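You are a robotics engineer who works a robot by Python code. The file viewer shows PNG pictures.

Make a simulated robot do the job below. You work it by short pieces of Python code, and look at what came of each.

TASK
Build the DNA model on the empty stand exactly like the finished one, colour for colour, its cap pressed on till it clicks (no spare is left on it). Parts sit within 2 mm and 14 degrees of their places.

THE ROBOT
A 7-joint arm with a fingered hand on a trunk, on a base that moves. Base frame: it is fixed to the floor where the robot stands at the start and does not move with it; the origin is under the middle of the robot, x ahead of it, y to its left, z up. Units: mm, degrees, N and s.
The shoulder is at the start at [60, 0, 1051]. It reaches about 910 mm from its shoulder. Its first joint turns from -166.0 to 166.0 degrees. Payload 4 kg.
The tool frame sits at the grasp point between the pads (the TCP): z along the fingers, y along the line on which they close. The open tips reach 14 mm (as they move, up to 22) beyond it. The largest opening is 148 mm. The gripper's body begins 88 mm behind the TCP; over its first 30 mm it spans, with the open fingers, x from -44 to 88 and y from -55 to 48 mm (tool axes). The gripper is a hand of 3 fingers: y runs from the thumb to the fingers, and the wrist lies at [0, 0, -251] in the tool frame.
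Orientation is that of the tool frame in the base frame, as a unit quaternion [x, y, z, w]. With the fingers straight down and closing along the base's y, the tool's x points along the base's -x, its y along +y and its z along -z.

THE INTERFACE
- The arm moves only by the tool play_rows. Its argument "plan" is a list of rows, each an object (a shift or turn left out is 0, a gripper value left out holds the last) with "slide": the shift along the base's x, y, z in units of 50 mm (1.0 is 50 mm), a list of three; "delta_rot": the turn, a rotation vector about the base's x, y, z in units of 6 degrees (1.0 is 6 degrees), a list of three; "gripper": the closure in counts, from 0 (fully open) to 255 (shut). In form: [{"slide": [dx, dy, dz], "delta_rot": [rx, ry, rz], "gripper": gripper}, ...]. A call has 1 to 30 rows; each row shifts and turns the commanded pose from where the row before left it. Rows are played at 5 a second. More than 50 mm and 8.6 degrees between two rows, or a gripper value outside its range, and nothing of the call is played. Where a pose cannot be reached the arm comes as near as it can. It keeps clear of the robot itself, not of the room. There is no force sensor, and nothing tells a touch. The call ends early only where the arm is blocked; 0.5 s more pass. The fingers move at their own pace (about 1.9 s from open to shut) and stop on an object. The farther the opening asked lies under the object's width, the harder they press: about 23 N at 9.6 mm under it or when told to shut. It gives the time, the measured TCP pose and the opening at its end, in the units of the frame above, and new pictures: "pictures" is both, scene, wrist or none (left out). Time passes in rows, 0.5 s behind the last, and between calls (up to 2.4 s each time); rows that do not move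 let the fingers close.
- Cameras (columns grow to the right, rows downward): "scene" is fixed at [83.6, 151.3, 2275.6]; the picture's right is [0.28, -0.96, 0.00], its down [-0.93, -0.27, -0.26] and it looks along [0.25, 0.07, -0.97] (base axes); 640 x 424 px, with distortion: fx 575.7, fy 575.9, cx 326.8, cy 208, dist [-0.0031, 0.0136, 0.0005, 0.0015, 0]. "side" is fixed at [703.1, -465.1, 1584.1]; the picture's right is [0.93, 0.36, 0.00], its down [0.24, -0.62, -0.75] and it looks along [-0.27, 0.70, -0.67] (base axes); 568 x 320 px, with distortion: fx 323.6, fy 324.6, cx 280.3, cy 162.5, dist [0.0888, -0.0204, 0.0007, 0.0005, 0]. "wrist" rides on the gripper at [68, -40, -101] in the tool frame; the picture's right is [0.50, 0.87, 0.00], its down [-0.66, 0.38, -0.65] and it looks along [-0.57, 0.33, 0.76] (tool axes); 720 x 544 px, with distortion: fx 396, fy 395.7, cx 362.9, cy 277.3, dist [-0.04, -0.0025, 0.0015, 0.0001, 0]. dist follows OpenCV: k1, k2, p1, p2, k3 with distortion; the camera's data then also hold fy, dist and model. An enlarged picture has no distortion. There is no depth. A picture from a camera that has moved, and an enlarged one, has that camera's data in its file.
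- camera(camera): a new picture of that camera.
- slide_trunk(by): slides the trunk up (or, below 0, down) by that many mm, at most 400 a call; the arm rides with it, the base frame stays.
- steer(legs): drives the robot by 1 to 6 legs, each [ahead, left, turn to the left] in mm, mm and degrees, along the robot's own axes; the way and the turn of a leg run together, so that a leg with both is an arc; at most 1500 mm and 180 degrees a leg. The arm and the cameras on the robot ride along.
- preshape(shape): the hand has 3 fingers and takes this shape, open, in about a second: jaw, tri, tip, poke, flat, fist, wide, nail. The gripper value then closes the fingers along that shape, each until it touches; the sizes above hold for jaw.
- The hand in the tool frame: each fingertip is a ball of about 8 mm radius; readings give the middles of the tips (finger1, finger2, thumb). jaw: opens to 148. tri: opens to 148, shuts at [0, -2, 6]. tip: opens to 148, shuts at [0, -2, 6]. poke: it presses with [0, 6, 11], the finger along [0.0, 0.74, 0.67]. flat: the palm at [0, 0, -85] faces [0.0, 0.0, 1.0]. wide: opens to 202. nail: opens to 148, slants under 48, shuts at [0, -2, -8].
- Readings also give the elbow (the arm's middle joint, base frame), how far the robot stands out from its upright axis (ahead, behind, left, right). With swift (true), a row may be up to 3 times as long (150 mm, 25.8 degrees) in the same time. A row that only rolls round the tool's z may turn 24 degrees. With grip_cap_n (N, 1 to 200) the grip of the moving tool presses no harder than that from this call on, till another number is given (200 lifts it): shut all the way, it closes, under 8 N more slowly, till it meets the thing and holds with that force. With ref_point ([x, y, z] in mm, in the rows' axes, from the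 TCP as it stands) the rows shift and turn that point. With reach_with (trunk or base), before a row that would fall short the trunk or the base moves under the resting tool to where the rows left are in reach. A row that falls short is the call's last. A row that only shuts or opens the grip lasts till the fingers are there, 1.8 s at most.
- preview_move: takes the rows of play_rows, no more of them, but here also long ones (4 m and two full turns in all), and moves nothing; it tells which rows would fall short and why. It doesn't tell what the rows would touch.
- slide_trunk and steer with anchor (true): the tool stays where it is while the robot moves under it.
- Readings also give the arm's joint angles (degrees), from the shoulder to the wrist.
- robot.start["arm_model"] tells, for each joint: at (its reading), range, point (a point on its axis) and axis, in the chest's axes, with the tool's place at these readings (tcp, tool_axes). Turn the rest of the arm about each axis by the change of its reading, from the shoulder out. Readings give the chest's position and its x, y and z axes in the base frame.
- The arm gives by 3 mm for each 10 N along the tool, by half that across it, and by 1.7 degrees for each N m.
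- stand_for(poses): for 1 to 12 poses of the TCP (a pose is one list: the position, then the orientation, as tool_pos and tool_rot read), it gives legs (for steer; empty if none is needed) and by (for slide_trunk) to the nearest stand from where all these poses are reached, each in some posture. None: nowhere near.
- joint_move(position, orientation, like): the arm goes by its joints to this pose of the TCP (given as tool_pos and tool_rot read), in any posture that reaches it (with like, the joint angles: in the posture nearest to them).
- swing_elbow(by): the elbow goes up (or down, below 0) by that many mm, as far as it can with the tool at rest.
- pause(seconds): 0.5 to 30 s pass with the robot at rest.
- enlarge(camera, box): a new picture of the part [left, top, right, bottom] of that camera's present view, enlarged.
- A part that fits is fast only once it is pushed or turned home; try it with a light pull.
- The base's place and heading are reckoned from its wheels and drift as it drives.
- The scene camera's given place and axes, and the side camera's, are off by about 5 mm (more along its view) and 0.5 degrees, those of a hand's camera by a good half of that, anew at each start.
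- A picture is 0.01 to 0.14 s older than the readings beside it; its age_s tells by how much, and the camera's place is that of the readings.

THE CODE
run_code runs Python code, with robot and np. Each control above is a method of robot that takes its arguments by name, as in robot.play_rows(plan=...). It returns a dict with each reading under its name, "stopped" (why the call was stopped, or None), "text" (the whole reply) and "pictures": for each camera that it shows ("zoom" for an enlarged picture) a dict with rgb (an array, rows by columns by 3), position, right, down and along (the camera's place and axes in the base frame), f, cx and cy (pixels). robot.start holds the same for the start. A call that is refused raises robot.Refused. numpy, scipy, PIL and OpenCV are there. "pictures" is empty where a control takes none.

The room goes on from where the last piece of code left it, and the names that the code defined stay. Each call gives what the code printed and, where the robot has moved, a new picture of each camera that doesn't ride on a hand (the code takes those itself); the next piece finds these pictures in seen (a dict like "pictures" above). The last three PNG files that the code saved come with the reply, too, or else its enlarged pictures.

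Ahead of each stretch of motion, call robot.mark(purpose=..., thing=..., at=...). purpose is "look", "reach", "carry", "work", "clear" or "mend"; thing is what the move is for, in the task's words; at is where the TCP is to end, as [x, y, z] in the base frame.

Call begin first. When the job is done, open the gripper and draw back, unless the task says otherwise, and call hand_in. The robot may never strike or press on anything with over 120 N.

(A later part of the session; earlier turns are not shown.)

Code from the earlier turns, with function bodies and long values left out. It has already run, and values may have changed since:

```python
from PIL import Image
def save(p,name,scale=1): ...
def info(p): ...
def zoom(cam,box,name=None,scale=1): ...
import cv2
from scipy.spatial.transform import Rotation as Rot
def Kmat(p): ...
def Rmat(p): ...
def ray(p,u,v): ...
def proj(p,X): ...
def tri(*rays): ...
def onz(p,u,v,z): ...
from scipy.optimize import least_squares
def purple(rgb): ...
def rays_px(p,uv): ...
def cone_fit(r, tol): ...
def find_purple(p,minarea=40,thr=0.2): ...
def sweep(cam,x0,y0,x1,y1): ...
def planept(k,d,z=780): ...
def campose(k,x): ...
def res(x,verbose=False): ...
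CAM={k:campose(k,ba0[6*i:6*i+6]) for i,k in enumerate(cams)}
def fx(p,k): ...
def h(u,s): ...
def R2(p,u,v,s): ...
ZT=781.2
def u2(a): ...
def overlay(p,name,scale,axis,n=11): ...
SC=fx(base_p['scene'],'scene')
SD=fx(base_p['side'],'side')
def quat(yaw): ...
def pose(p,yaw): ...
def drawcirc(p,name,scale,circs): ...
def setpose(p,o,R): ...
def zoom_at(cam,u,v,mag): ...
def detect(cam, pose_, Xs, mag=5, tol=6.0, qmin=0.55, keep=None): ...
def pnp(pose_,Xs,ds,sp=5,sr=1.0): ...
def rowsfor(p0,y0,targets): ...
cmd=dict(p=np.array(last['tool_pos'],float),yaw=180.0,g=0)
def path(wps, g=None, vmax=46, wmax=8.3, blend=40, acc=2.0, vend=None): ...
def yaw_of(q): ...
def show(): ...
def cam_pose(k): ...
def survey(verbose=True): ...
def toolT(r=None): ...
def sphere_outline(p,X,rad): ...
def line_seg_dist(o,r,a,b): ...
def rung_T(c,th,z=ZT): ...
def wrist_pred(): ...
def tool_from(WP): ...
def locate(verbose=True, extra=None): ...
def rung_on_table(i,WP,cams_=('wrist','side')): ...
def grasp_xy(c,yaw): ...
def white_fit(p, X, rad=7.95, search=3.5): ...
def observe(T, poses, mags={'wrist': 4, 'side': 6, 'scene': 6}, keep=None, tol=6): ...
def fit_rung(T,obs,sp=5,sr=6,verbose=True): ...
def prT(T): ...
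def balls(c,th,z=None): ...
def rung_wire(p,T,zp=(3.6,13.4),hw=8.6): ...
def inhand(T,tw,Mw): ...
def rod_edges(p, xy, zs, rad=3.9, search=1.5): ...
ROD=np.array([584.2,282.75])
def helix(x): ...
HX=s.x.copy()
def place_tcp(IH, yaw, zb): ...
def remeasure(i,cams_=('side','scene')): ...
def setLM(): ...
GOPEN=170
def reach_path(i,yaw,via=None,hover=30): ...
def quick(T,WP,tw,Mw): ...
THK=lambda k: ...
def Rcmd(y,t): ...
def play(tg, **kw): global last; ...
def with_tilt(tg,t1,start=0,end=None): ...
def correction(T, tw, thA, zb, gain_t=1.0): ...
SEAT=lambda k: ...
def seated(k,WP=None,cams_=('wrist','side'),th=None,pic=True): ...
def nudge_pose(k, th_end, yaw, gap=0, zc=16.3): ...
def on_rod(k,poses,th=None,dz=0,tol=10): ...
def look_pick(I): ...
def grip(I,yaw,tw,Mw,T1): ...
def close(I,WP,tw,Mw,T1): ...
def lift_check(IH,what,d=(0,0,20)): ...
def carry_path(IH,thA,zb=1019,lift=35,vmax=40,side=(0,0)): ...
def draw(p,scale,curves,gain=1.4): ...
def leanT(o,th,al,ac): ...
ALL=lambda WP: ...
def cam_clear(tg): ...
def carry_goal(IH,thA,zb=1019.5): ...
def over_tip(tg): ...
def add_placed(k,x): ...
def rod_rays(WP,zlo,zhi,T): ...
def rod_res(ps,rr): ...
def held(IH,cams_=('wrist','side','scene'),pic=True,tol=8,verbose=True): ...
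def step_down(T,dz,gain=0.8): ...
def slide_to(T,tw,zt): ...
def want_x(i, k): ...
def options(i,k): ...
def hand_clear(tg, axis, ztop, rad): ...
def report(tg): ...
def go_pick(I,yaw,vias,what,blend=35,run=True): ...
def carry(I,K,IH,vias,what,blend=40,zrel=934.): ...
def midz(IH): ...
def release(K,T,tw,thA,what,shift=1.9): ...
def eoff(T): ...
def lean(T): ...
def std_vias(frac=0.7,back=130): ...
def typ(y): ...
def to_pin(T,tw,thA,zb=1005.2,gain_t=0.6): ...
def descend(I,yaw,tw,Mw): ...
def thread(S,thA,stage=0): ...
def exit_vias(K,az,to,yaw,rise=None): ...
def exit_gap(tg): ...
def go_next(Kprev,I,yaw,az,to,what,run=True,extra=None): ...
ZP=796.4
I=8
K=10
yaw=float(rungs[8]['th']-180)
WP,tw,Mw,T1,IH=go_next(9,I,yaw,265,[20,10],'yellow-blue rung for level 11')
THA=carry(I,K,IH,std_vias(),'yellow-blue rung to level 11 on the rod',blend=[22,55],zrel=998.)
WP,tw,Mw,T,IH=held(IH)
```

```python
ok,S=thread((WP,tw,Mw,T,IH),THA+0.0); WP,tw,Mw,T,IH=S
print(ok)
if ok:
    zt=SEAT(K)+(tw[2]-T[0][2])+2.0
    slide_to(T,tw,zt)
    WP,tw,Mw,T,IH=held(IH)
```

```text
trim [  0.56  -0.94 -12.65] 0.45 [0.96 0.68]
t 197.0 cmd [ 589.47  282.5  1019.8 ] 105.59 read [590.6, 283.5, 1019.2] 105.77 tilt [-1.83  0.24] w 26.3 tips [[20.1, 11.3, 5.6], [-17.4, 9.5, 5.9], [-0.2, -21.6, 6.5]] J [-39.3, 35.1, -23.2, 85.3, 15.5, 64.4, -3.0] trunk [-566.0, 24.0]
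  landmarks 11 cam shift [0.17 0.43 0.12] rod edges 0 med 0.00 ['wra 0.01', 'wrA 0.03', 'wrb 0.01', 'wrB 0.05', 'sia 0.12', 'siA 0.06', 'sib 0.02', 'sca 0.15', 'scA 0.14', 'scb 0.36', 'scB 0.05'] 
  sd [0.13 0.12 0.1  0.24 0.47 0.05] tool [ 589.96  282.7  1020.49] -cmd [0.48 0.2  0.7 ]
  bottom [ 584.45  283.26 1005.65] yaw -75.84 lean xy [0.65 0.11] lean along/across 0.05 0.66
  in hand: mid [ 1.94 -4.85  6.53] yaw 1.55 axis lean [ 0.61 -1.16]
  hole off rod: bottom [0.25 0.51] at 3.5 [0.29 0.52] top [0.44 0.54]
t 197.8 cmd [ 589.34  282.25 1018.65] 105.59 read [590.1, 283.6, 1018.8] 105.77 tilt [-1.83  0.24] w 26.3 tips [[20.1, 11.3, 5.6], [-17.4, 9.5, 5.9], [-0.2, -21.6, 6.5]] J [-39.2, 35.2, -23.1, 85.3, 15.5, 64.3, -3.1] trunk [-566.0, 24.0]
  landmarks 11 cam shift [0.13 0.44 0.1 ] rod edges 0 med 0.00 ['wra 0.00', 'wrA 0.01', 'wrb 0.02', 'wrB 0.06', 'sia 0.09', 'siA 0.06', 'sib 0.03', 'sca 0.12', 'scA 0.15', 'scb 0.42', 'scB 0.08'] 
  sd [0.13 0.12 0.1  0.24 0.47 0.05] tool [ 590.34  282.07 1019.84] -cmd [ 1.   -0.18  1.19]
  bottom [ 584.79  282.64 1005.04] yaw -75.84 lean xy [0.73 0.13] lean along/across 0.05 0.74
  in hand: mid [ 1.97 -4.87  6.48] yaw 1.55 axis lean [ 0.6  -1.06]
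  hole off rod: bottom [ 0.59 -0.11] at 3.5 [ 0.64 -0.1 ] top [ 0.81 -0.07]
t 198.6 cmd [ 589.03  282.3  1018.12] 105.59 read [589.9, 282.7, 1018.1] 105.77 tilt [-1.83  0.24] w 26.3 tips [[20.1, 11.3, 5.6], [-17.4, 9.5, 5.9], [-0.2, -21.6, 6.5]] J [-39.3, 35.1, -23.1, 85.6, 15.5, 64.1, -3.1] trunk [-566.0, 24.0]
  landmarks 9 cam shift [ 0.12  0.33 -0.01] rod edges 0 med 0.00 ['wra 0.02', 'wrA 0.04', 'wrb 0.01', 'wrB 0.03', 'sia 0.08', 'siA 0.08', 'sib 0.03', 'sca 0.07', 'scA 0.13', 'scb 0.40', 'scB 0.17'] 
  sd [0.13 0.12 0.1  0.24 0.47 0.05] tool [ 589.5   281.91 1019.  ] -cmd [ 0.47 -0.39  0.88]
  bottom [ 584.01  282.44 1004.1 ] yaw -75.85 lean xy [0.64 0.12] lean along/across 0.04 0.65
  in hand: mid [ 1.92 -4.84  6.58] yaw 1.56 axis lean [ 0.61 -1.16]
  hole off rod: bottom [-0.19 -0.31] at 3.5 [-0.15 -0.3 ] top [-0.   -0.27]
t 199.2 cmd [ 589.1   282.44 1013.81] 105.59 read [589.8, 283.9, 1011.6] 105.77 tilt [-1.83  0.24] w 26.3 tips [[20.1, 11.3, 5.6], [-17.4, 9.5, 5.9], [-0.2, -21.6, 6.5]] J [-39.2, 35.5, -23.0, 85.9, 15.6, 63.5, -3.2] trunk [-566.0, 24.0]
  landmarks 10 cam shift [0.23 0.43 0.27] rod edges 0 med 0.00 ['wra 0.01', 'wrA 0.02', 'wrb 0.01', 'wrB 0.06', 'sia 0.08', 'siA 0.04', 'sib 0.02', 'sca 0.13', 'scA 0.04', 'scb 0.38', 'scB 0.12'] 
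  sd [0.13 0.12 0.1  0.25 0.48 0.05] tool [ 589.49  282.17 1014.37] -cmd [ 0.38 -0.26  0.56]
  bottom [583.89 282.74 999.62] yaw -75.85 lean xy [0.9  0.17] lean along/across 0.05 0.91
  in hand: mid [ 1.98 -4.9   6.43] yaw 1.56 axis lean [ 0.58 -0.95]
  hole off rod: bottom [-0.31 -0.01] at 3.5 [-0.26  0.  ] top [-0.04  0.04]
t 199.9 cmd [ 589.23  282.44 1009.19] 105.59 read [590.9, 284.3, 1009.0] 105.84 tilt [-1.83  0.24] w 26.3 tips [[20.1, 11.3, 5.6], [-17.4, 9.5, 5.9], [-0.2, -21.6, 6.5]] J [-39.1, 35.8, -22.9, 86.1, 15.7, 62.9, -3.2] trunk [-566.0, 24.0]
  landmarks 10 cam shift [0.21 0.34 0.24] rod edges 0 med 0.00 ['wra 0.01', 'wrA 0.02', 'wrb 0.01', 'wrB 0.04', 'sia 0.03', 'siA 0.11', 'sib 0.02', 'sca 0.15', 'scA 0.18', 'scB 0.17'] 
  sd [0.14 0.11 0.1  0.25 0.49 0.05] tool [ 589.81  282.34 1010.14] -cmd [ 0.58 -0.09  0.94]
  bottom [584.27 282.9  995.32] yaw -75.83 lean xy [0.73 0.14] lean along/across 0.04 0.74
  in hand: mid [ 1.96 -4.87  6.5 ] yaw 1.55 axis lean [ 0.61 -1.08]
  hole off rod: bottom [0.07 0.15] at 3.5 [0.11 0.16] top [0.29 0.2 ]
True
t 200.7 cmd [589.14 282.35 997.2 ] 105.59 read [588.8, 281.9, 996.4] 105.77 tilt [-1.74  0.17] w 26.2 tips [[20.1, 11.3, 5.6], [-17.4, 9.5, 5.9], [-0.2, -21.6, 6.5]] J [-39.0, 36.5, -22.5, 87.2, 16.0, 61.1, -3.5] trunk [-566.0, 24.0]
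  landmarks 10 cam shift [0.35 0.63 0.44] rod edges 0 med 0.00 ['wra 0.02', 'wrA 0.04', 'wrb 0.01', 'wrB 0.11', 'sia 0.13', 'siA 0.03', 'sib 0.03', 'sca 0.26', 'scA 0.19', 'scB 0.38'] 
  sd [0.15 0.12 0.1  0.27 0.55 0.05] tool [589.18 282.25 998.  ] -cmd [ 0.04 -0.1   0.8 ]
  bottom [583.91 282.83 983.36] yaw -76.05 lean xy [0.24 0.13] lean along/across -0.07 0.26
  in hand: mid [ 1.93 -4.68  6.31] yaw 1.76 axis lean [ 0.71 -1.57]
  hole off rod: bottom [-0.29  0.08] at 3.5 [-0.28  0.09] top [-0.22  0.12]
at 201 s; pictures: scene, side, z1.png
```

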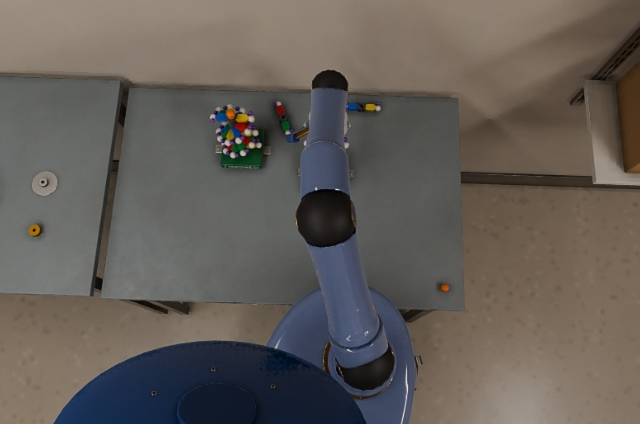

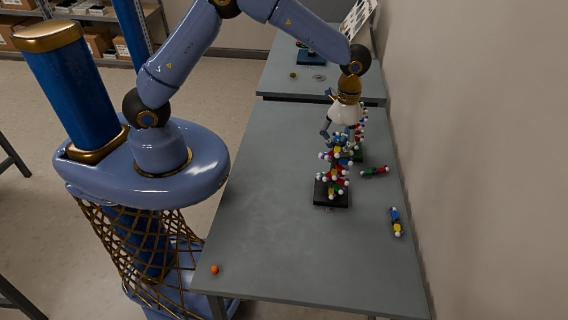

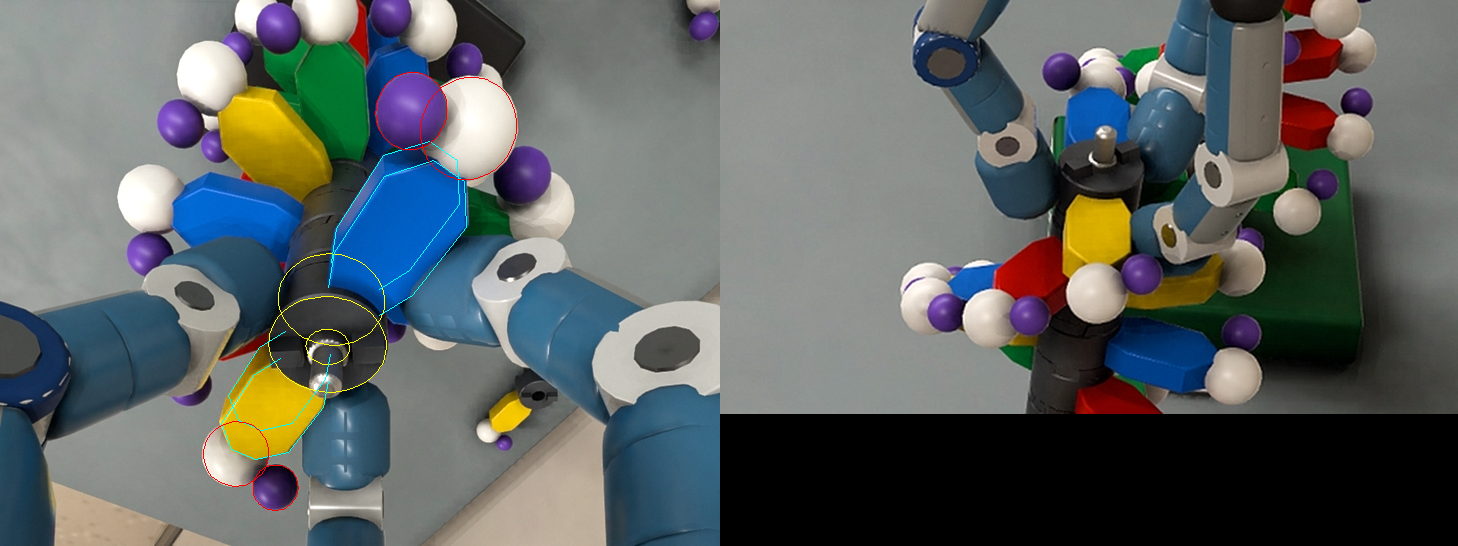

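```python
WP,tw,Mw,x=release(K,T,tw,THA-0.2,'yellow-blue rung on level 11',shift=0.3)
print(x)
if abs(x[1])<1.2: add_placed(K,x)
CAP0=np.array([366,-99.5,790.])
ims=[]
for cam,P in (('side',CAP0),('scene',CAP0)):
    u,v=proj(CAM[cam] if False else (SD if cam=='side' else SC),P)[0]
    p=fx(zoom_at(cam,u,v,16),cam); ims.append(p)
im=Image.new('RGB',(sum(p['rgb'].shape[1] for p in ims),max(p['rgb'].shape[0] for p in ims)))
xx=0
for p in ims: im.paste(Image.fromarray(p['rgb']),(xx,0)); xx+=p['rgb'].shape[1]
im.save('z3.png'); capside,capscene=ims
```

```text
t 202.1 cmd [589.43 282.44 997.2 ] 105.73 read [589.0, 282.2, 996.6] 105.77 tilt [-1.74  0.17] w 49.6 tips [[27.7, 15.8, 6.2], [-28.1, 16.1, 6.7], [-0.2, -33.2, 6.0]] J [-38.9, 36.6, -22.5, 87.0, 16.0, 61.2, -3.5] trunk [-566.0, 24.0]
  level 11: angle off -0.20 (sd 0.09), height off -0.44 (sd 0.08), rest [ 0.23 -0.44 -0.23 -0.2 ] ['wra', 'wrA', 'wrb', 'wrB', 'sia', 'siA', 'sib', 'sca', 'scA', 'scB'] max res 0.37
[-0.2  -0.44]
at 202 s; pictures: scene, side, z2.png, z3.png
```

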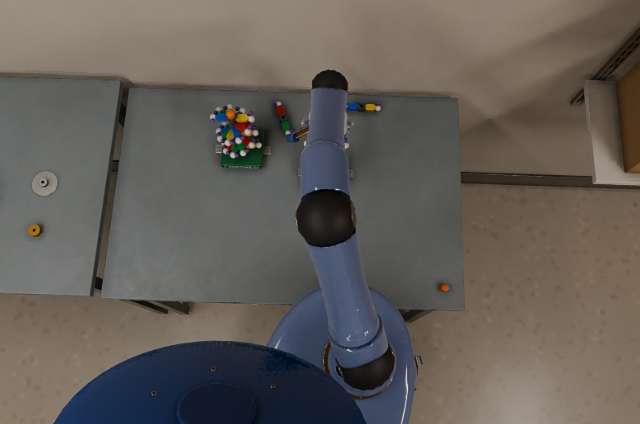

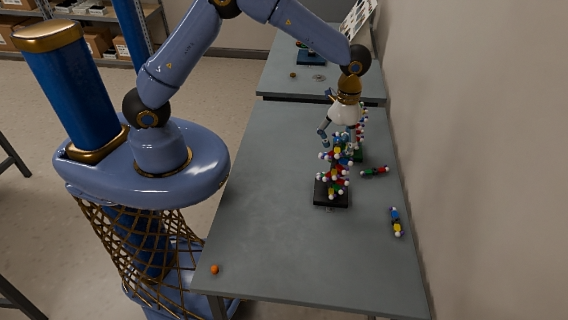

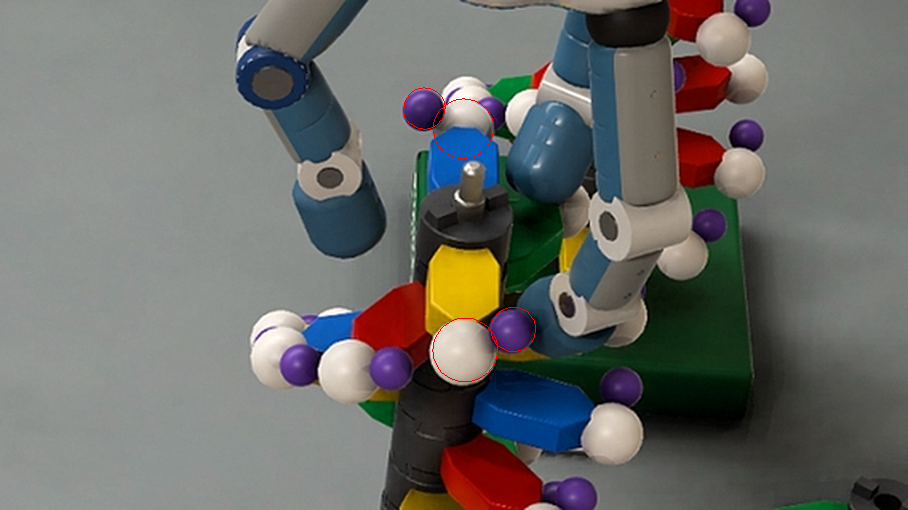

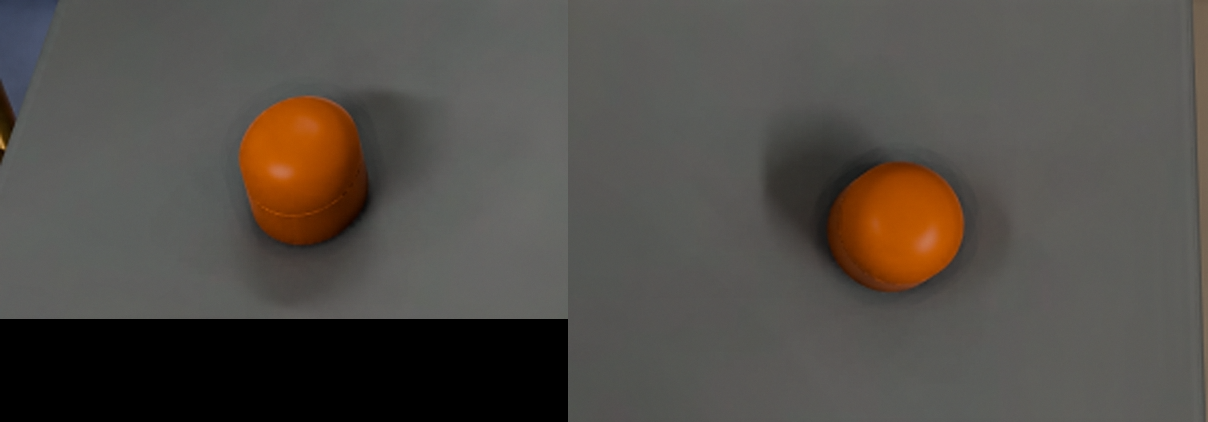

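```python
from scipy.spatial import ConvexHull
from scipy import ndimage as ndi
def orange(p):
    a=p['rgb'].astype(float); r,g,b=a[...,0],a[...,1],a[...,2]
    return (r-b)/(r+g+b+25), (g+3)/(r+3)
def cap_contour(p,near=None,thr=0.5):
    s,h=orange(p); m=(s>0.30)&(h>0.22)&(h<0.68)
    m=ndi.binary_fill_holes(ndi.binary_opening(m,iterations=2)); lab,n=ndi.label(m)
    if near is None: k=1+np.argmax(ndi.sum(m,lab,range(1,n+1)))
    else:
        sz=ndi.sum(m,lab,range(1,n+1)); cm=np.array(ndi.center_of_mass(m,lab,range(1,n+1)))[:,::-1]
        k=1+np.argmax(sz*np.exp(-(np.linalg.norm(cm-near,axis=1)/120)**2))
    m=lab==k
    c=max(cv2.findContours(m.astype(np.uint8),cv2.RETR_EXTERNAL,cv2.CHAIN_APPROX_NONE)[0],key=len)[:,0].astype(float)
    cs=np.stack([ndi.gaussian_filter1d(c[:,j],5,mode='wrap') for j in (0,1)],1); t=np.roll(cs,-1,0)-np.roll(cs,1,0); t/=np.linalg.norm(t,axis=1)[:,None]+1e-9
    nrm=np.stack([-t[:,1],t[:,0]],1); 
    if np.mean(np.sum(nrm*(cs-cs.mean(0)),1))<0: nrm=-nrm
    a=p['rgb'].astype(float); d=a[...,0]-a[...,2]
    ss=np.arange(-7,7.01,0.25); out=[]; oc=[]
    for q,nn in list(zip(cs,nrm))[::3]:
        pts=q+ss[:,None]*nn; v=ndi.map_coordinates(d,[pts[:,1],pts[:,0]],order=1,mode='nearest')
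        vi,vo=v[4:12].mean(),v[-8:].mean()
        if vi-vo<15: continue
        f=(v-vo)/(vi-vo); j=np.where((f[:-1]>=thr)&(f[1:]<thr))[0]
        if len(j)==0: continue
        j=j[-1]; s_=ss[j]+0.25*(f[j]-thr)/(f[j]-f[j+1]); out.append(q+s_*nn)
        e=q+6.5*nn; oc.append([ndi.map_coordinates(a[...,k_],[[e[1]],[e[0]]],order=1,mode='nearest')[0] for k_ in range(3)])
    return np.array(out),np.array(oc)
def cap_pts(sh,n=72):
    r,h1,hd,ex=sh; ph=np.linspace(0,np.pi/2,16)
    prof=[(r,0)]+[(r*np.cos(a)**(2/ex) if a<np.pi/2-1e-9 else 0,h1+hd*np.sin(a)**(2/ex)) for a in ph]
    t=np.linspace(0,2*np.pi,n,endpoint=False)
    return np.concatenate([np.stack([a*np.cos(t),a*np.sin(t),np.full(n,z)],1) for a,z in prof])
def cap_sd(p,C,o,M,P):
    uv=proj(p,o+P@M.T); H=ConvexHull(uv); d=(C@H.equations[:,:2].T+H.equations[:,2]).max(1)
    return d*np.linalg.norm(o-np.array(p['position']))/Kmat(p)[0,0], uv[np.r_[H.vertices,H.vertices[0]]]
views=[(p,cap_contour(p)[0]) for p in (capside,capscene)]
def f(x): return np.concatenate([cap_sd(p,C,np.array([x[0],x[1],x[2]]),np.eye(3),cap_pts(x[3:]))[0] for p,C in views]+[[(x[2]-ZT)*1.0,(x[6]-2)*0.3]])
s=least_squares(f,[366,-99.5,ZT,10,12,9,2],loss='soft_l1',f_scale=0.15,diff_step=None,x_scale=1.0)
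print(s.x,np.sqrt(np.mean(s.fun**2)))
ims=[draw(p,1.5,[(cap_sd(p,C,s.x[:3],np.eye(3),cap_pts(s.x[3:]))[1],'cyan')]) for p,C in views]
def hcat(ims,name):
    im=Image.new('RGB',(sum(a.width for a in ims),max(a.height for a in ims))); xx=0
    for a in ims: im.paste(a,(xx,0)); xx+=a.width
    im.save(name)
hcat(ims,'z1.png')
u,v=proj(SC,np.r_[HX[:2],1010])[0]; pf=fx(zoom_at('scene',u,v,12),'scene')
u,v=proj(SD,np.r_[ROD,1005])[0]; pr_=fx(zoom_at('side',u,v,14),'side')
hcat([draw(pf,1.3,[]),draw(pr_,1.7,[])],'z2.png')
```

```text
[365.98 -99.63 781.31   9.91  13.46   1.07   1.99] 0.09227140898556319
at 202 s; pictures: z1.png, z2.png
```

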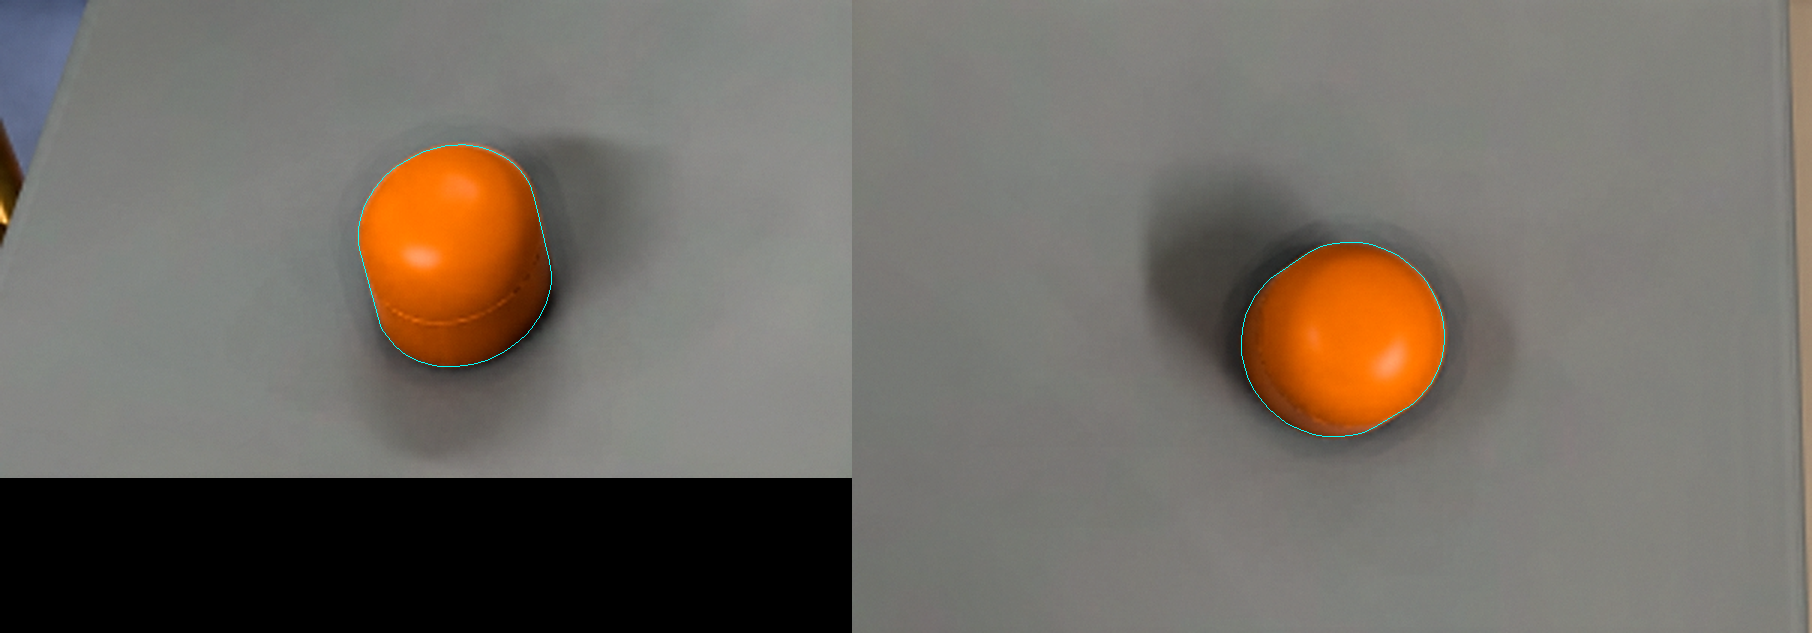

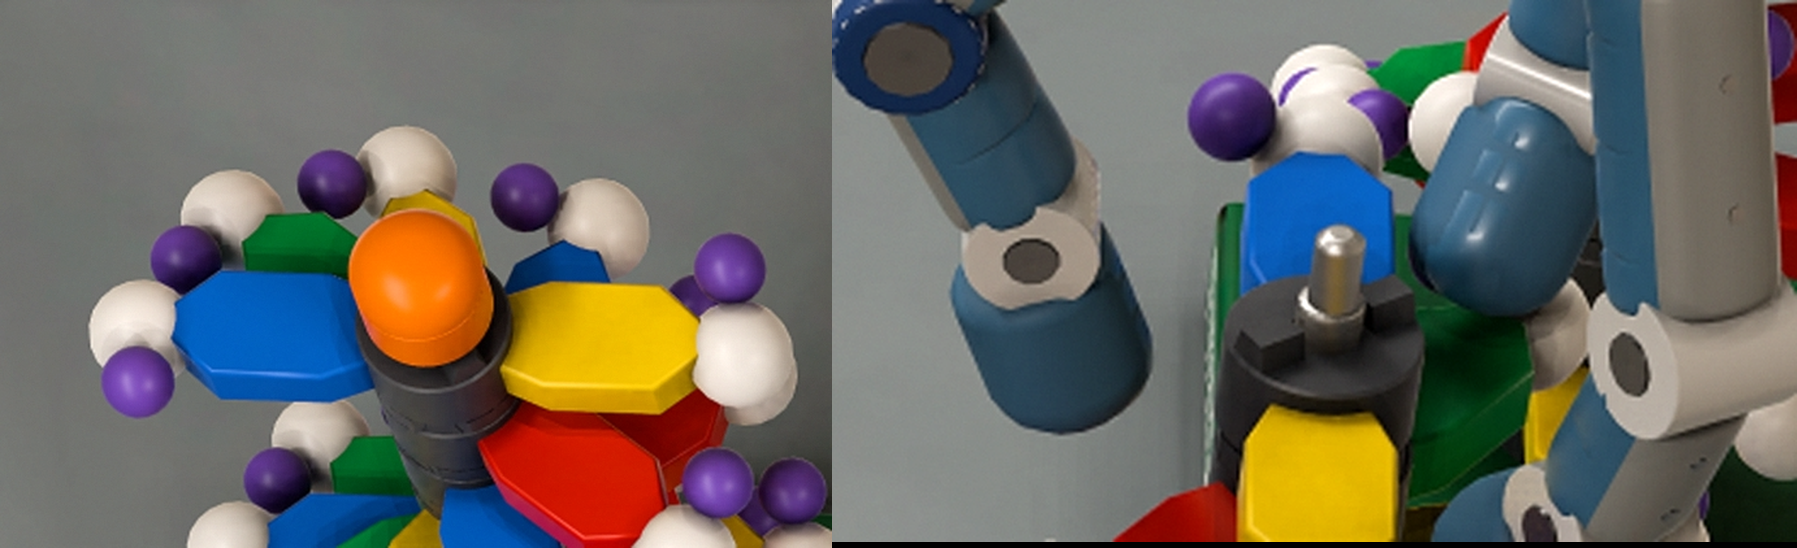

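```python
CAPXY=s.x[:2].copy(); CSH=s.x[3:].copy()
def rows_of(tg):
    rows=[]; p0=cmd['p'].copy(); y0=cmd['yaw']; t0=cmd['tilt'].copy()
    for q in tg:
        p,y,g=q[:3]; t=np.array(q[3],float) if len(q)>3 else t0
        rv=np.degrees((Rcmd(y,t)*Rcmd(y0,t0).inv()).as_rotvec())
        rows.append(dict(slide=[float(v) for v in (np.array(p)-p0)/50],delta_rot=[float(v) for v in rv/6])); p0=np.array(p,float); y0=y; t0=t
    return rows
YC=-22.; OFF=np.array([-0.5,-1.3,0.9])
p0=cmd['p'].copy(); y0=cmd['yaw']; goal=np.r_[CAPXY,ZP+27]-OFF
first=[(p0+[0,0,dz],y0,GOPEN) for dz in (10,30)]
sv=dict(cmd); cmd['p']=first[-1][0]
d=goal[:2]-p0[:2]; d/=np.linalg.norm(d)
v=[(np.r_[p0[:2],1047],y0),(np.r_[p0[:2]+110*d,1040],y0+0.3*(YC-y0)),(goal+np.r_[-12*d,62],y0+0.92*(YC-y0))]
tg=path(v+[(goal,YC)],blend=[14,45,35],g=180,wmax=8.1,acc=1.0); report(tg); cmd.update(sv)
tg=with_tilt(first+tg,[0,0],start=2,end=8)
for q in tg: print(np.round(q[0],1),round(q[1],1))
print(robot.preview_move(plan=rows_of(tg+[(goal-[0,0,28],YC,None)]))['text'])
```

```text
rows 17 gaps: rod 14.7 stack 8.4 finished 126.4
[ 589.4  282.4 1007.2] 105.7
[ 589.4  282.4 1027.2] 105.7
[ 584.3  273.7 1046. ] 102.2
[ 572.6  253.7 1044.9] 94.1
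[ 560.9  233.7 1043.4] 86.0
[ 549.   213.3 1041.4] 77.9
[ 536.1  191.4 1036.6] 69.9
[ 522.   167.2 1027.7] 61.8
[ 505.9  139.7 1013. ] 53.7
[489.4 111.6 997.2] 45.6
[472.9  83.5 981.3] 37.5
[456.5  55.3 965.4] 29.4
[440.   27.2 949.5] 21.3
[423.5  -1.  933.6] 13.2
[407.  -29.1 917.7] 5.1
[390.5 -57.2 901.9] -2.9
[376.  -82.1 880.5] -11.0
[368.3 -95.2 841.1] -18.9
[366.5 -98.3 822.5] -22.0
every row is in reach
fingertips at the last pose, as now bent (base frame): [[387.0, -122.0, 788.0], [335.0, -101.0, 788.0], [379.0, -66.0, 788.0]]
at 202 s; pictures: scene, side
```

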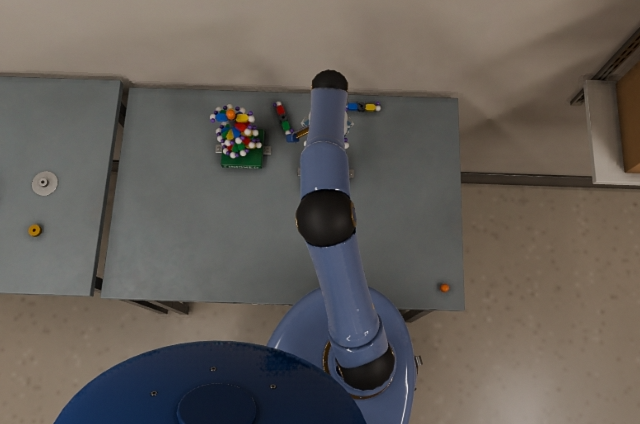

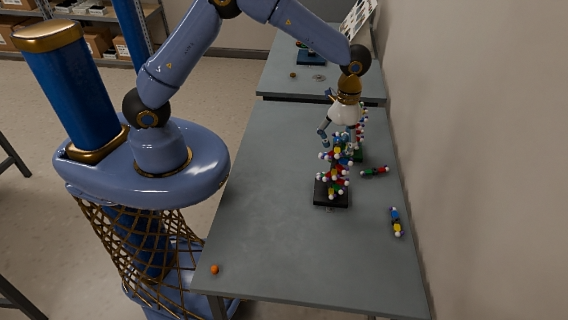

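```python
robot.mark(purpose='reach',thing='orange cap',at=[float(goal[0]),float(goal[1]),795.5])
play(tg); show()
w=robot.camera(camera='wrist')['pictures']['wrist']
WPp=wrist_pred(); wq=setpose(w,*WPp); u,v=proj(wq,np.r_[CAPXY,ZT+7])[0]; print(u,v)
pw=zoom('wrist',[int(u-75),int(v-57),int(u+75),int(v+57)])
u,v=proj(SD,np.r_[HX[:2],1005])[0]; pfs=fx(zoom_at('side',u,v,14),'side')
u,v=proj(SD,np.r_[ROD,1005])[0]; prs=fx(zoom_at('side',u,v,14),'side')
hcat([draw(w,1,[]),draw(pw,1,[])],'z1.png'); hcat([draw(pfs,1.5,[]),draw(prs,1.5,[])],'z2.png')
```

```text
t 206.5 cmd [366.48 -98.33 822.5 ] -22.0 read [366.5, -97.3, 823.4] -21.9 tilt [0.04 0.22] w 41.3 tips [[25.7, 14.7, 5.4], [-26.3, 15.2, 6.3], [0.4, -30.2, 5.7]] J [11.4, 37.6, -26.3, 138.5, 67.0, 17.4, 13.0] trunk [-566.0, 24.0]
356.09683851360904 206.29867019136475
at 207 s; pictures: scene, side, z1.png, z2.png
```

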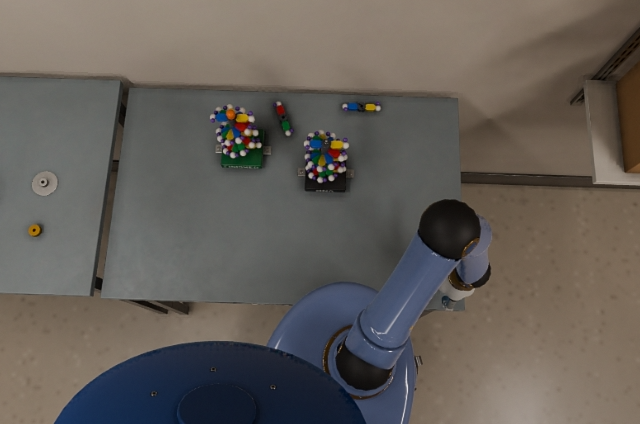

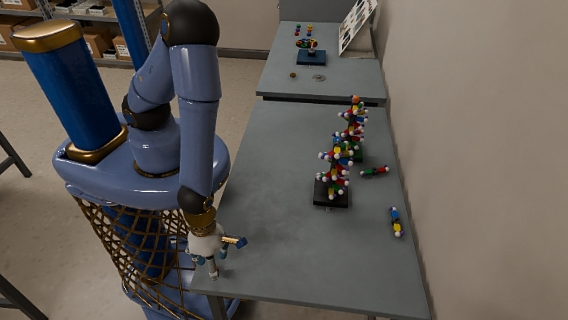

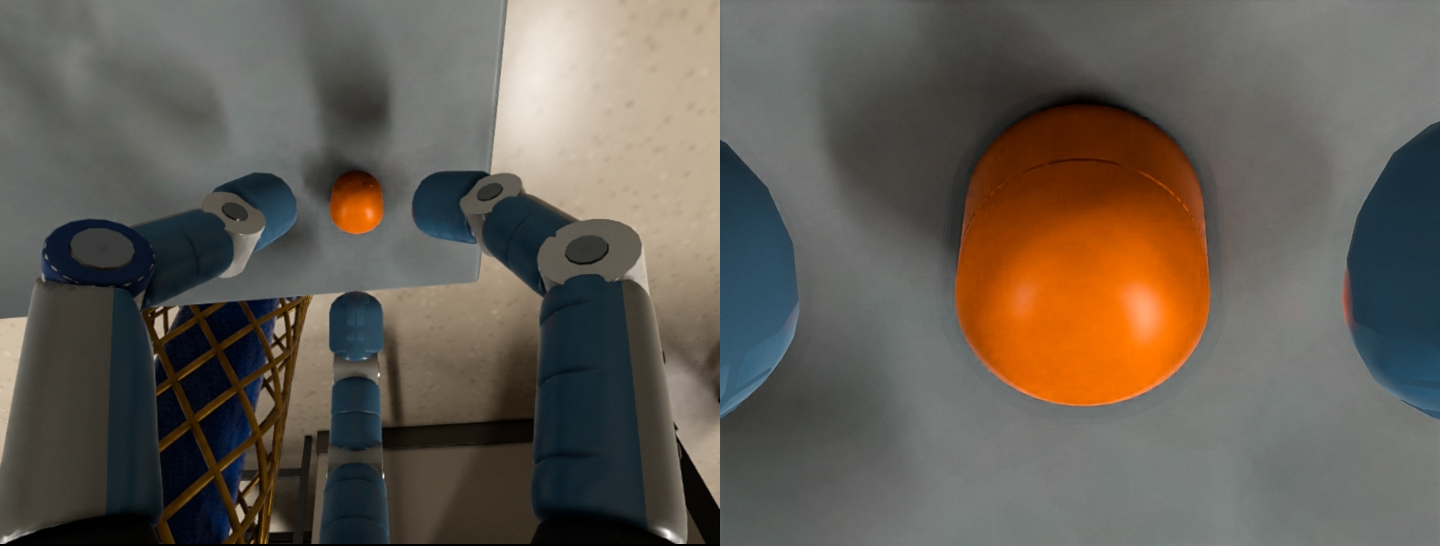

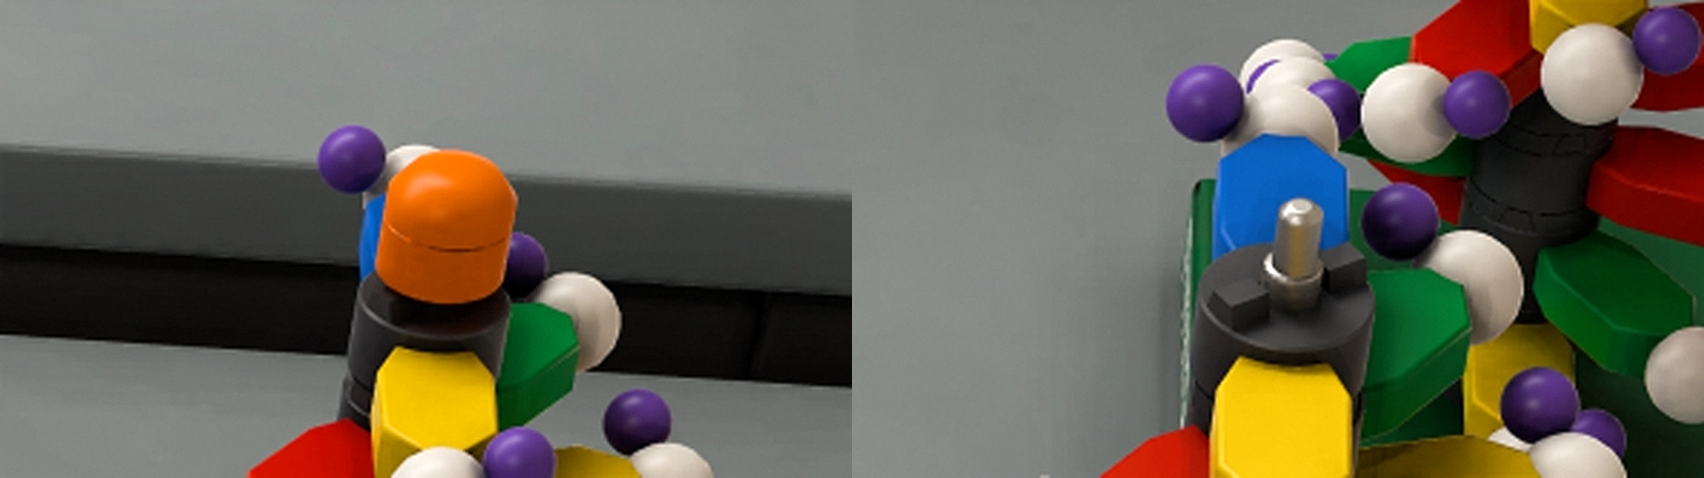

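```python
def cap_pts(sh,n=90):
    r,h1,hd,rd=sh; ph=np.linspace(0,np.pi/2,18)
    prof=[(r,0),(r,h1)]+[(rd*np.cos(a),h1+hd*np.sin(a)) for a in ph]
    t=np.linspace(0,2*np.pi,n,endpoint=False)
    return np.concatenate([np.stack([a*np.cos(t),a*np.sin(t),np.full(n,z)],1) for a,z in prof])
Cw=cap_contour(pw)[0]; Cfs=cap_contour(pfs)[0]; Cfc=cap_contour(pf)[0]
pwq=setpose(pw,*WPp); I3=np.eye(3)
def f(x,raw=False):
    P=cap_pts(x[:4]); o1=x[4:7]; o2=x[7:10]; o3=x[10:13]
    R=[cap_sd(p,C,o1,I3,P) for p,C in views]+[cap_sd(pfs,Cfs,o2,I3,P),cap_sd(pf,Cfc,o2,I3,P),cap_sd(pwq,Cw,o3,I3,P)]
    if raw: return R
    return np.concatenate([r[0]*w_ for r,w_ in zip(R,(1,0.7,1,0.7,2))]+[[(o1[2]-ZT)*1.0,(o3[2]-ZT)*0.2]])
s2=least_squares(f,[10,13.5,4,9.5,*CAPXY,ZT,*HX[:2],1003,*CAPXY,ZT],loss='cauchy',f_scale=0.15)
print(s2.x); R=f(s2.x,True); print([round(float(np.median(np.abs(r[0]))),3) for r in R])
CSH=s2.x[:4].copy(); CAPF=s2.x[7:10].copy(); CP=cap_pts(CSH)
tw,Mw=tool_from(WPp); print('cap in tool',Mw.T@(s2.x[10:13]-tw),'tw-cmd',tw-cmd['p'],'cap by wrist - true',s2.x[10:13]-s2.x[4:7])
a=draw(pfs,2.5,[(R[2][1],'cyan')]).crop((450,150,1050,700)); b=draw(pwq,1.0,[(R[4][1],'cyan')]); c=draw(pf,2,[(R[3][1],'cyan')]).crop((400,200,900,750))
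hcat([a,b,c],'z1.png')
```

```text
[   9.96   13.31    6.36    9.02  366.    -99.61  781.39  586.24  520.61 1003.19  368.1   -99.56  781.99]
[0.061, 0.088, 0.052, 0.227, 0.01]
cap in tool [ 1.22 -0.36 41.41] tw-cmd [ 0.32 -1.27  0.9 ] cap by wrist - true [2.1  0.06 0.6 ]
at 207 s; pictures: z1.png
```

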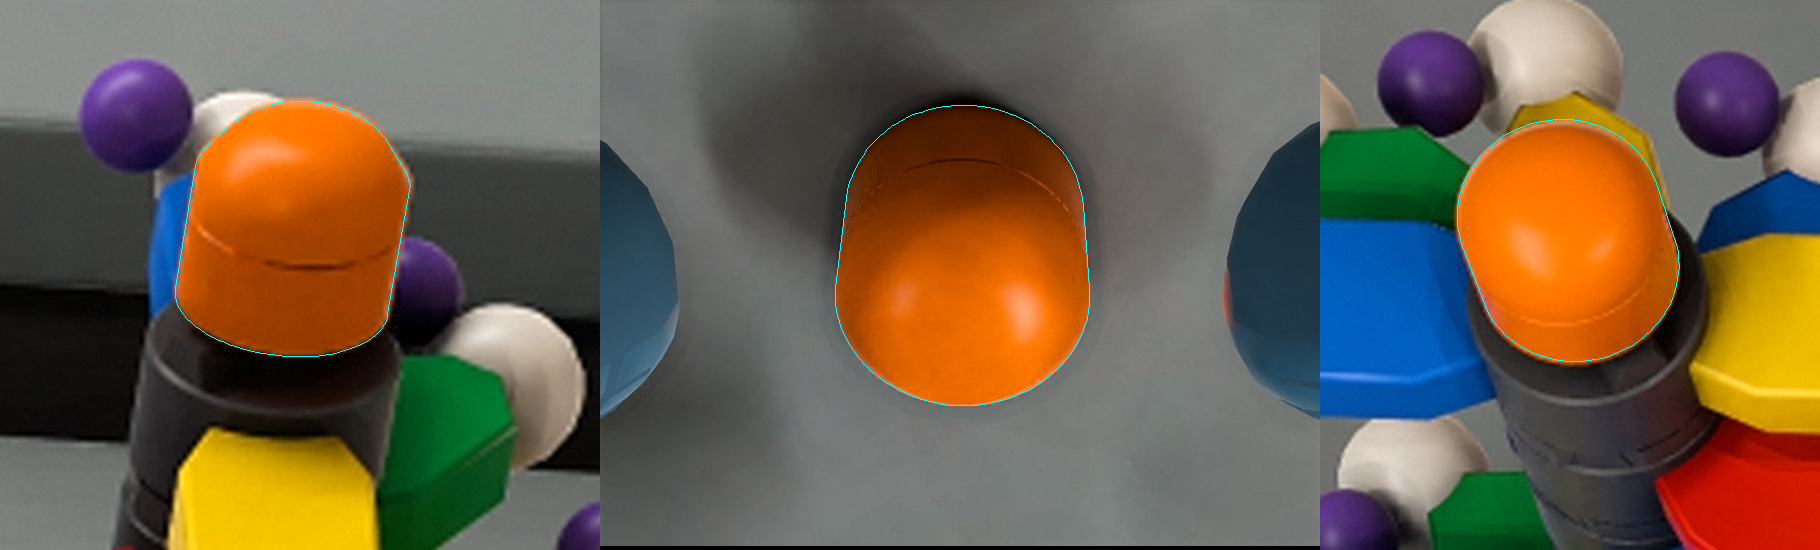

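```python
g=cmd['p']+Mw@np.array([1.0,-0.3,0]); g[2]=795.8
play(path([(g,cmd['yaw'])],vmax=12,acc=1.0)); show()
def cap_inhand(o0,M0=np.eye(3),free_rot=True,pic='z1.png'):
    WPp=wrist_pred(); tw,Mw=tool_from(WPp); X=tw+Mw@o0
    u,v=proj(setpose(robot.camera(camera='wrist')['pictures']['wrist'],*WPp),X+[0,0,8])[0]
    p=setpose(zoom('wrist',[int(u-90),int(v-68),int(u+90),int(v+68)]),*WPp); C,oc=cap_contour(p)
    def pose(x): return X+x[:3], Rot.from_rotvec(np.radians([x[3],x[4],0])).as_matrix()
    def f(x): return np.r_[cap_sd(p,C,*pose(x),CP)[0]/0.03,x[:3]/3,x[3:]/(3 if free_rot else 0.05)]
    s=least_squares(f,np.zeros(5),loss='soft_l1'); s=least_squares(f,s.x,loss='cauchy')
    o,M=pose(s.x); d,h=cap_sd(p,C,o,M,CP); sd=np.sqrt(np.diag(np.linalg.inv(s.jac.T@s.jac)))
    print('cap in tool',Mw.T@(o-tw),'axis',np.degrees(Mw.T@M[:,2])[:2],'sd',sd,'inliers',np.mean(np.abs(d)<0.08).round(2))
    draw(p,1.3,[(h,'cyan')]).save(pic)
    return Mw.T@(o-tw),Mw.T@M
o,M=cap_inhand(np.array([0,0,15.]),free_rot=False)
```

```text
t 207.6 cmd [367.52 -98.43 795.8 ] -22.0 read [366.1, -97.4, 795.5] -21.9 tilt [0.04 0.22] w 41.9 tips [[25.0, 15.1, 5.6], [-26.3, 15.2, 6.3], [0.4, -30.2, 5.7]] J [18.8, 41.5, -17.8, 137.0, 76.2, 12.3, 3.5] trunk [-566.0, 24.0]
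cap in tool [-0.37  0.05 14.35] axis [ 0.21 -0.36] sd [0.02 0.01 0.04 0.04 0.16] inliers 0.94
at 208 s; pictures: scene, side, z1.png
```

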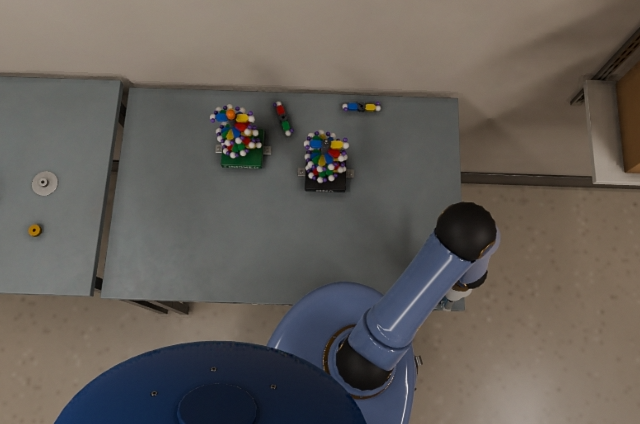

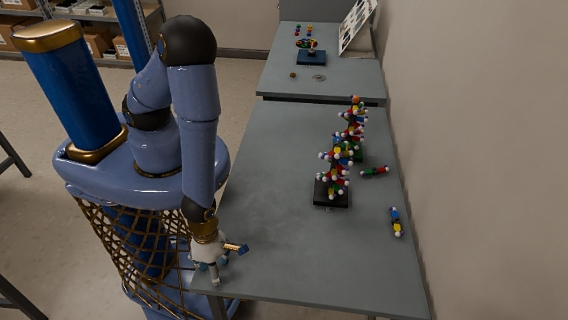

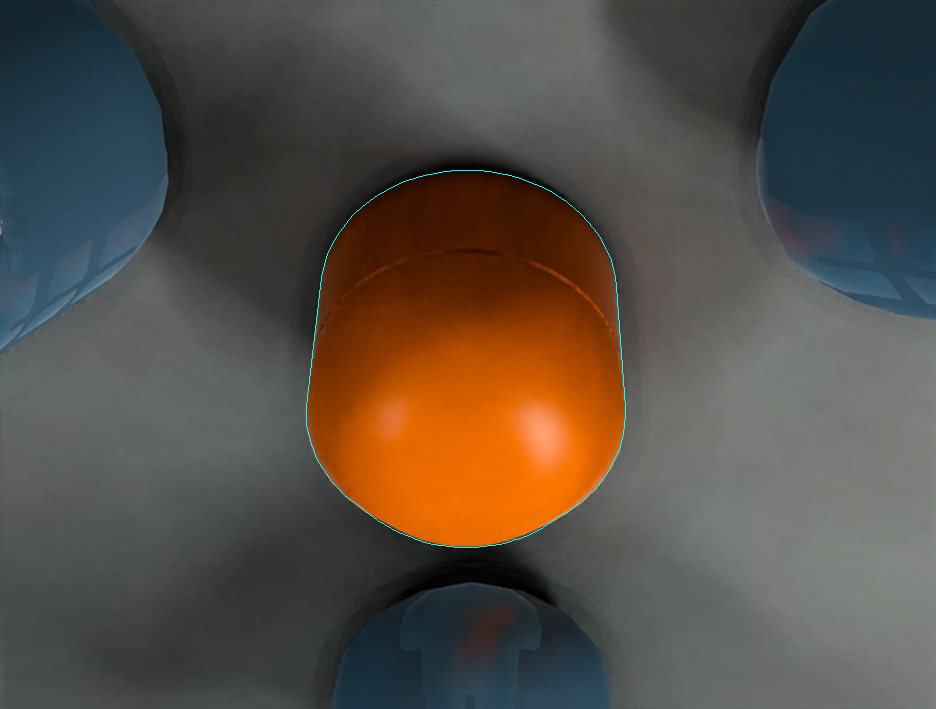

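```python
play([(cmd['p'],cmd['yaw'],255)]+[(cmd['p'],cmd['yaw'],None)]*1,grip_cap_n=12); show()
o,M=cap_inhand(o)
```

```text
t 208.5 cmd [367.52 -98.43 795.8 ] -22.0 read [366.4, -97.0, 795.7] -21.79 tilt [0.09 0.45] w 19.1 tips [[17.3, 10.4, 5.7], [-16.9, 9.9, 5.8], [0.6, -17.1, 5.9]] J [19.0, 41.5, -17.8, 137.0, 76.2, 12.4, 3.4] trunk [-566.0, 24.0]
cap in tool [-0.51  1.36 14.26] axis [ 1.31 -1.33] sd [0.02 0.02 0.04 0.11 0.19] inliers 0.78
at 209 s; pictures: scene, side, z1.png
```

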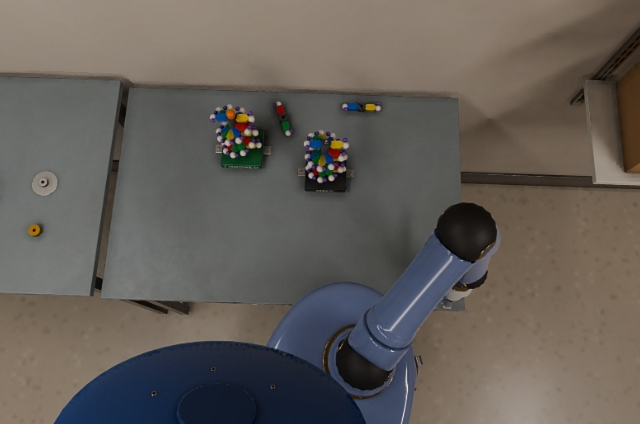

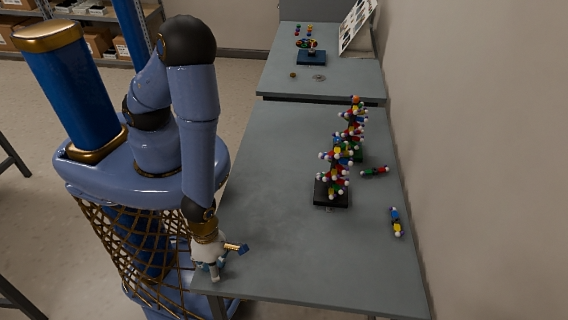

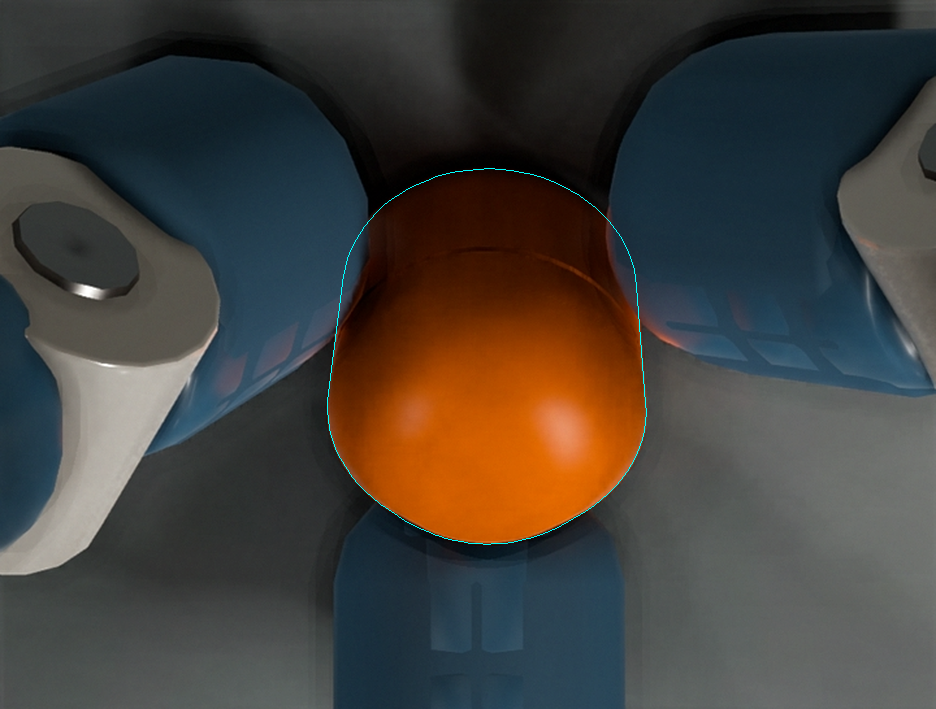

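```python
YP=9.
Mt=Rcmd(YP,np.zeros(2)).as_matrix(); print(Mt)
goal=np.r_[ROD,1019.5]-Mt@o-np.r_[typ(YP),0.8]
p0=cmd['p'].copy(); y0=cmd['yaw']; d=p0[:2]-goal[:2]; d/=np.linalg.norm(d)
tg=path([(p0+[0,0,50],y0),(np.r_[goal[:2]+d*120,goal[2]+18],y0+0.8*(YP-y0)),(goal,YP)],blend=[28,60],vmax=44,wmax=8.1)
report(tg)
for q in tg: print(np.round(q[0],1),round(q[1],1))
robot.mark(purpose='carry',thing='orange cap onto the pin of the rod',at=[float(goal[0]),float(goal[1]),1018.])
play(tg); show()
WP,tw,Mw,ds,L=locate()
o,M=cap_inhand(o)
u,v=proj(SD,np.r_[ROD,1020])[0]; ps=fx(zoom_at('side',u,v,12),'side'); draw(ps,1.6,[]).save('z2.png')
```

```text
[[ 0.99  0.16  0.  ]
 [ 0.16 -0.99  0.  ]
 [ 0.    0.   -1.  ]]
rows 15 gaps: rod 14.5 stack 14.1 finished 124.7
[367.5 -98.4 812.4] -22.0
[370.9 -92.4 844.3] -21.5
[386.4 -65.  870.4] -19.0
[403.6 -34.6 892.8] -16.3
[420.8  -4.2 915.1] -13.6
[438.   26.1 937.4] -10.9
[455.1  56.5 959.8] -8.2
[472.3  86.9 982.1] -5.5
[ 489.5  117.2 1004.5] -2.8
[ 506.8  147.9 1026.2] -0.1
[ 525.9  181.6 1040.4] 2.5
[ 546.1  217.5 1043.8] 5.0
[ 566.4  253.2 1038.4] 7.1
[ 579.   275.6 1034.6] 8.5
[ 584.3  284.9 1033. ] 9.0
t 212.2 cmd [ 584.28  284.89 1032.96] 9.0 read [585.1, 288.5, 1032.9] 9.29 tilt [-0.25  0.21] w 14.5 tips [[13.7, 7.6, 5.5], [-12.7, 9.3, 4.6], [0.1, -10.6, 4.6]] J [-55.2, 38.3, -46.5, 87.0, 29.4, 67.4, 84.1] trunk [-566.0, 24.0]
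landmarks ['p5b', 'p6b', 'p7b', 'p8b', 'p9b', 'p2a', 'p3a', 'p4b', 'p10b'] rms 0.196 sd [0.29 0.26 0.31 0.07 0.06 0.08] 
 tool world [ 584.62  285.38 1033.96] -read [-0.48 -3.12  1.06] -cmd [0.34 0.49 1.  ] rot [ 0.14 -0.06  0.33]
cap in tool [ 0.65  2.43 11.66] axis [4.83 2.3 ] sd [0.03 0.04 0.07 0.2  0.27] inliers 0.54
at 212 s; pictures: scene, side, z1.png, z2.png
```

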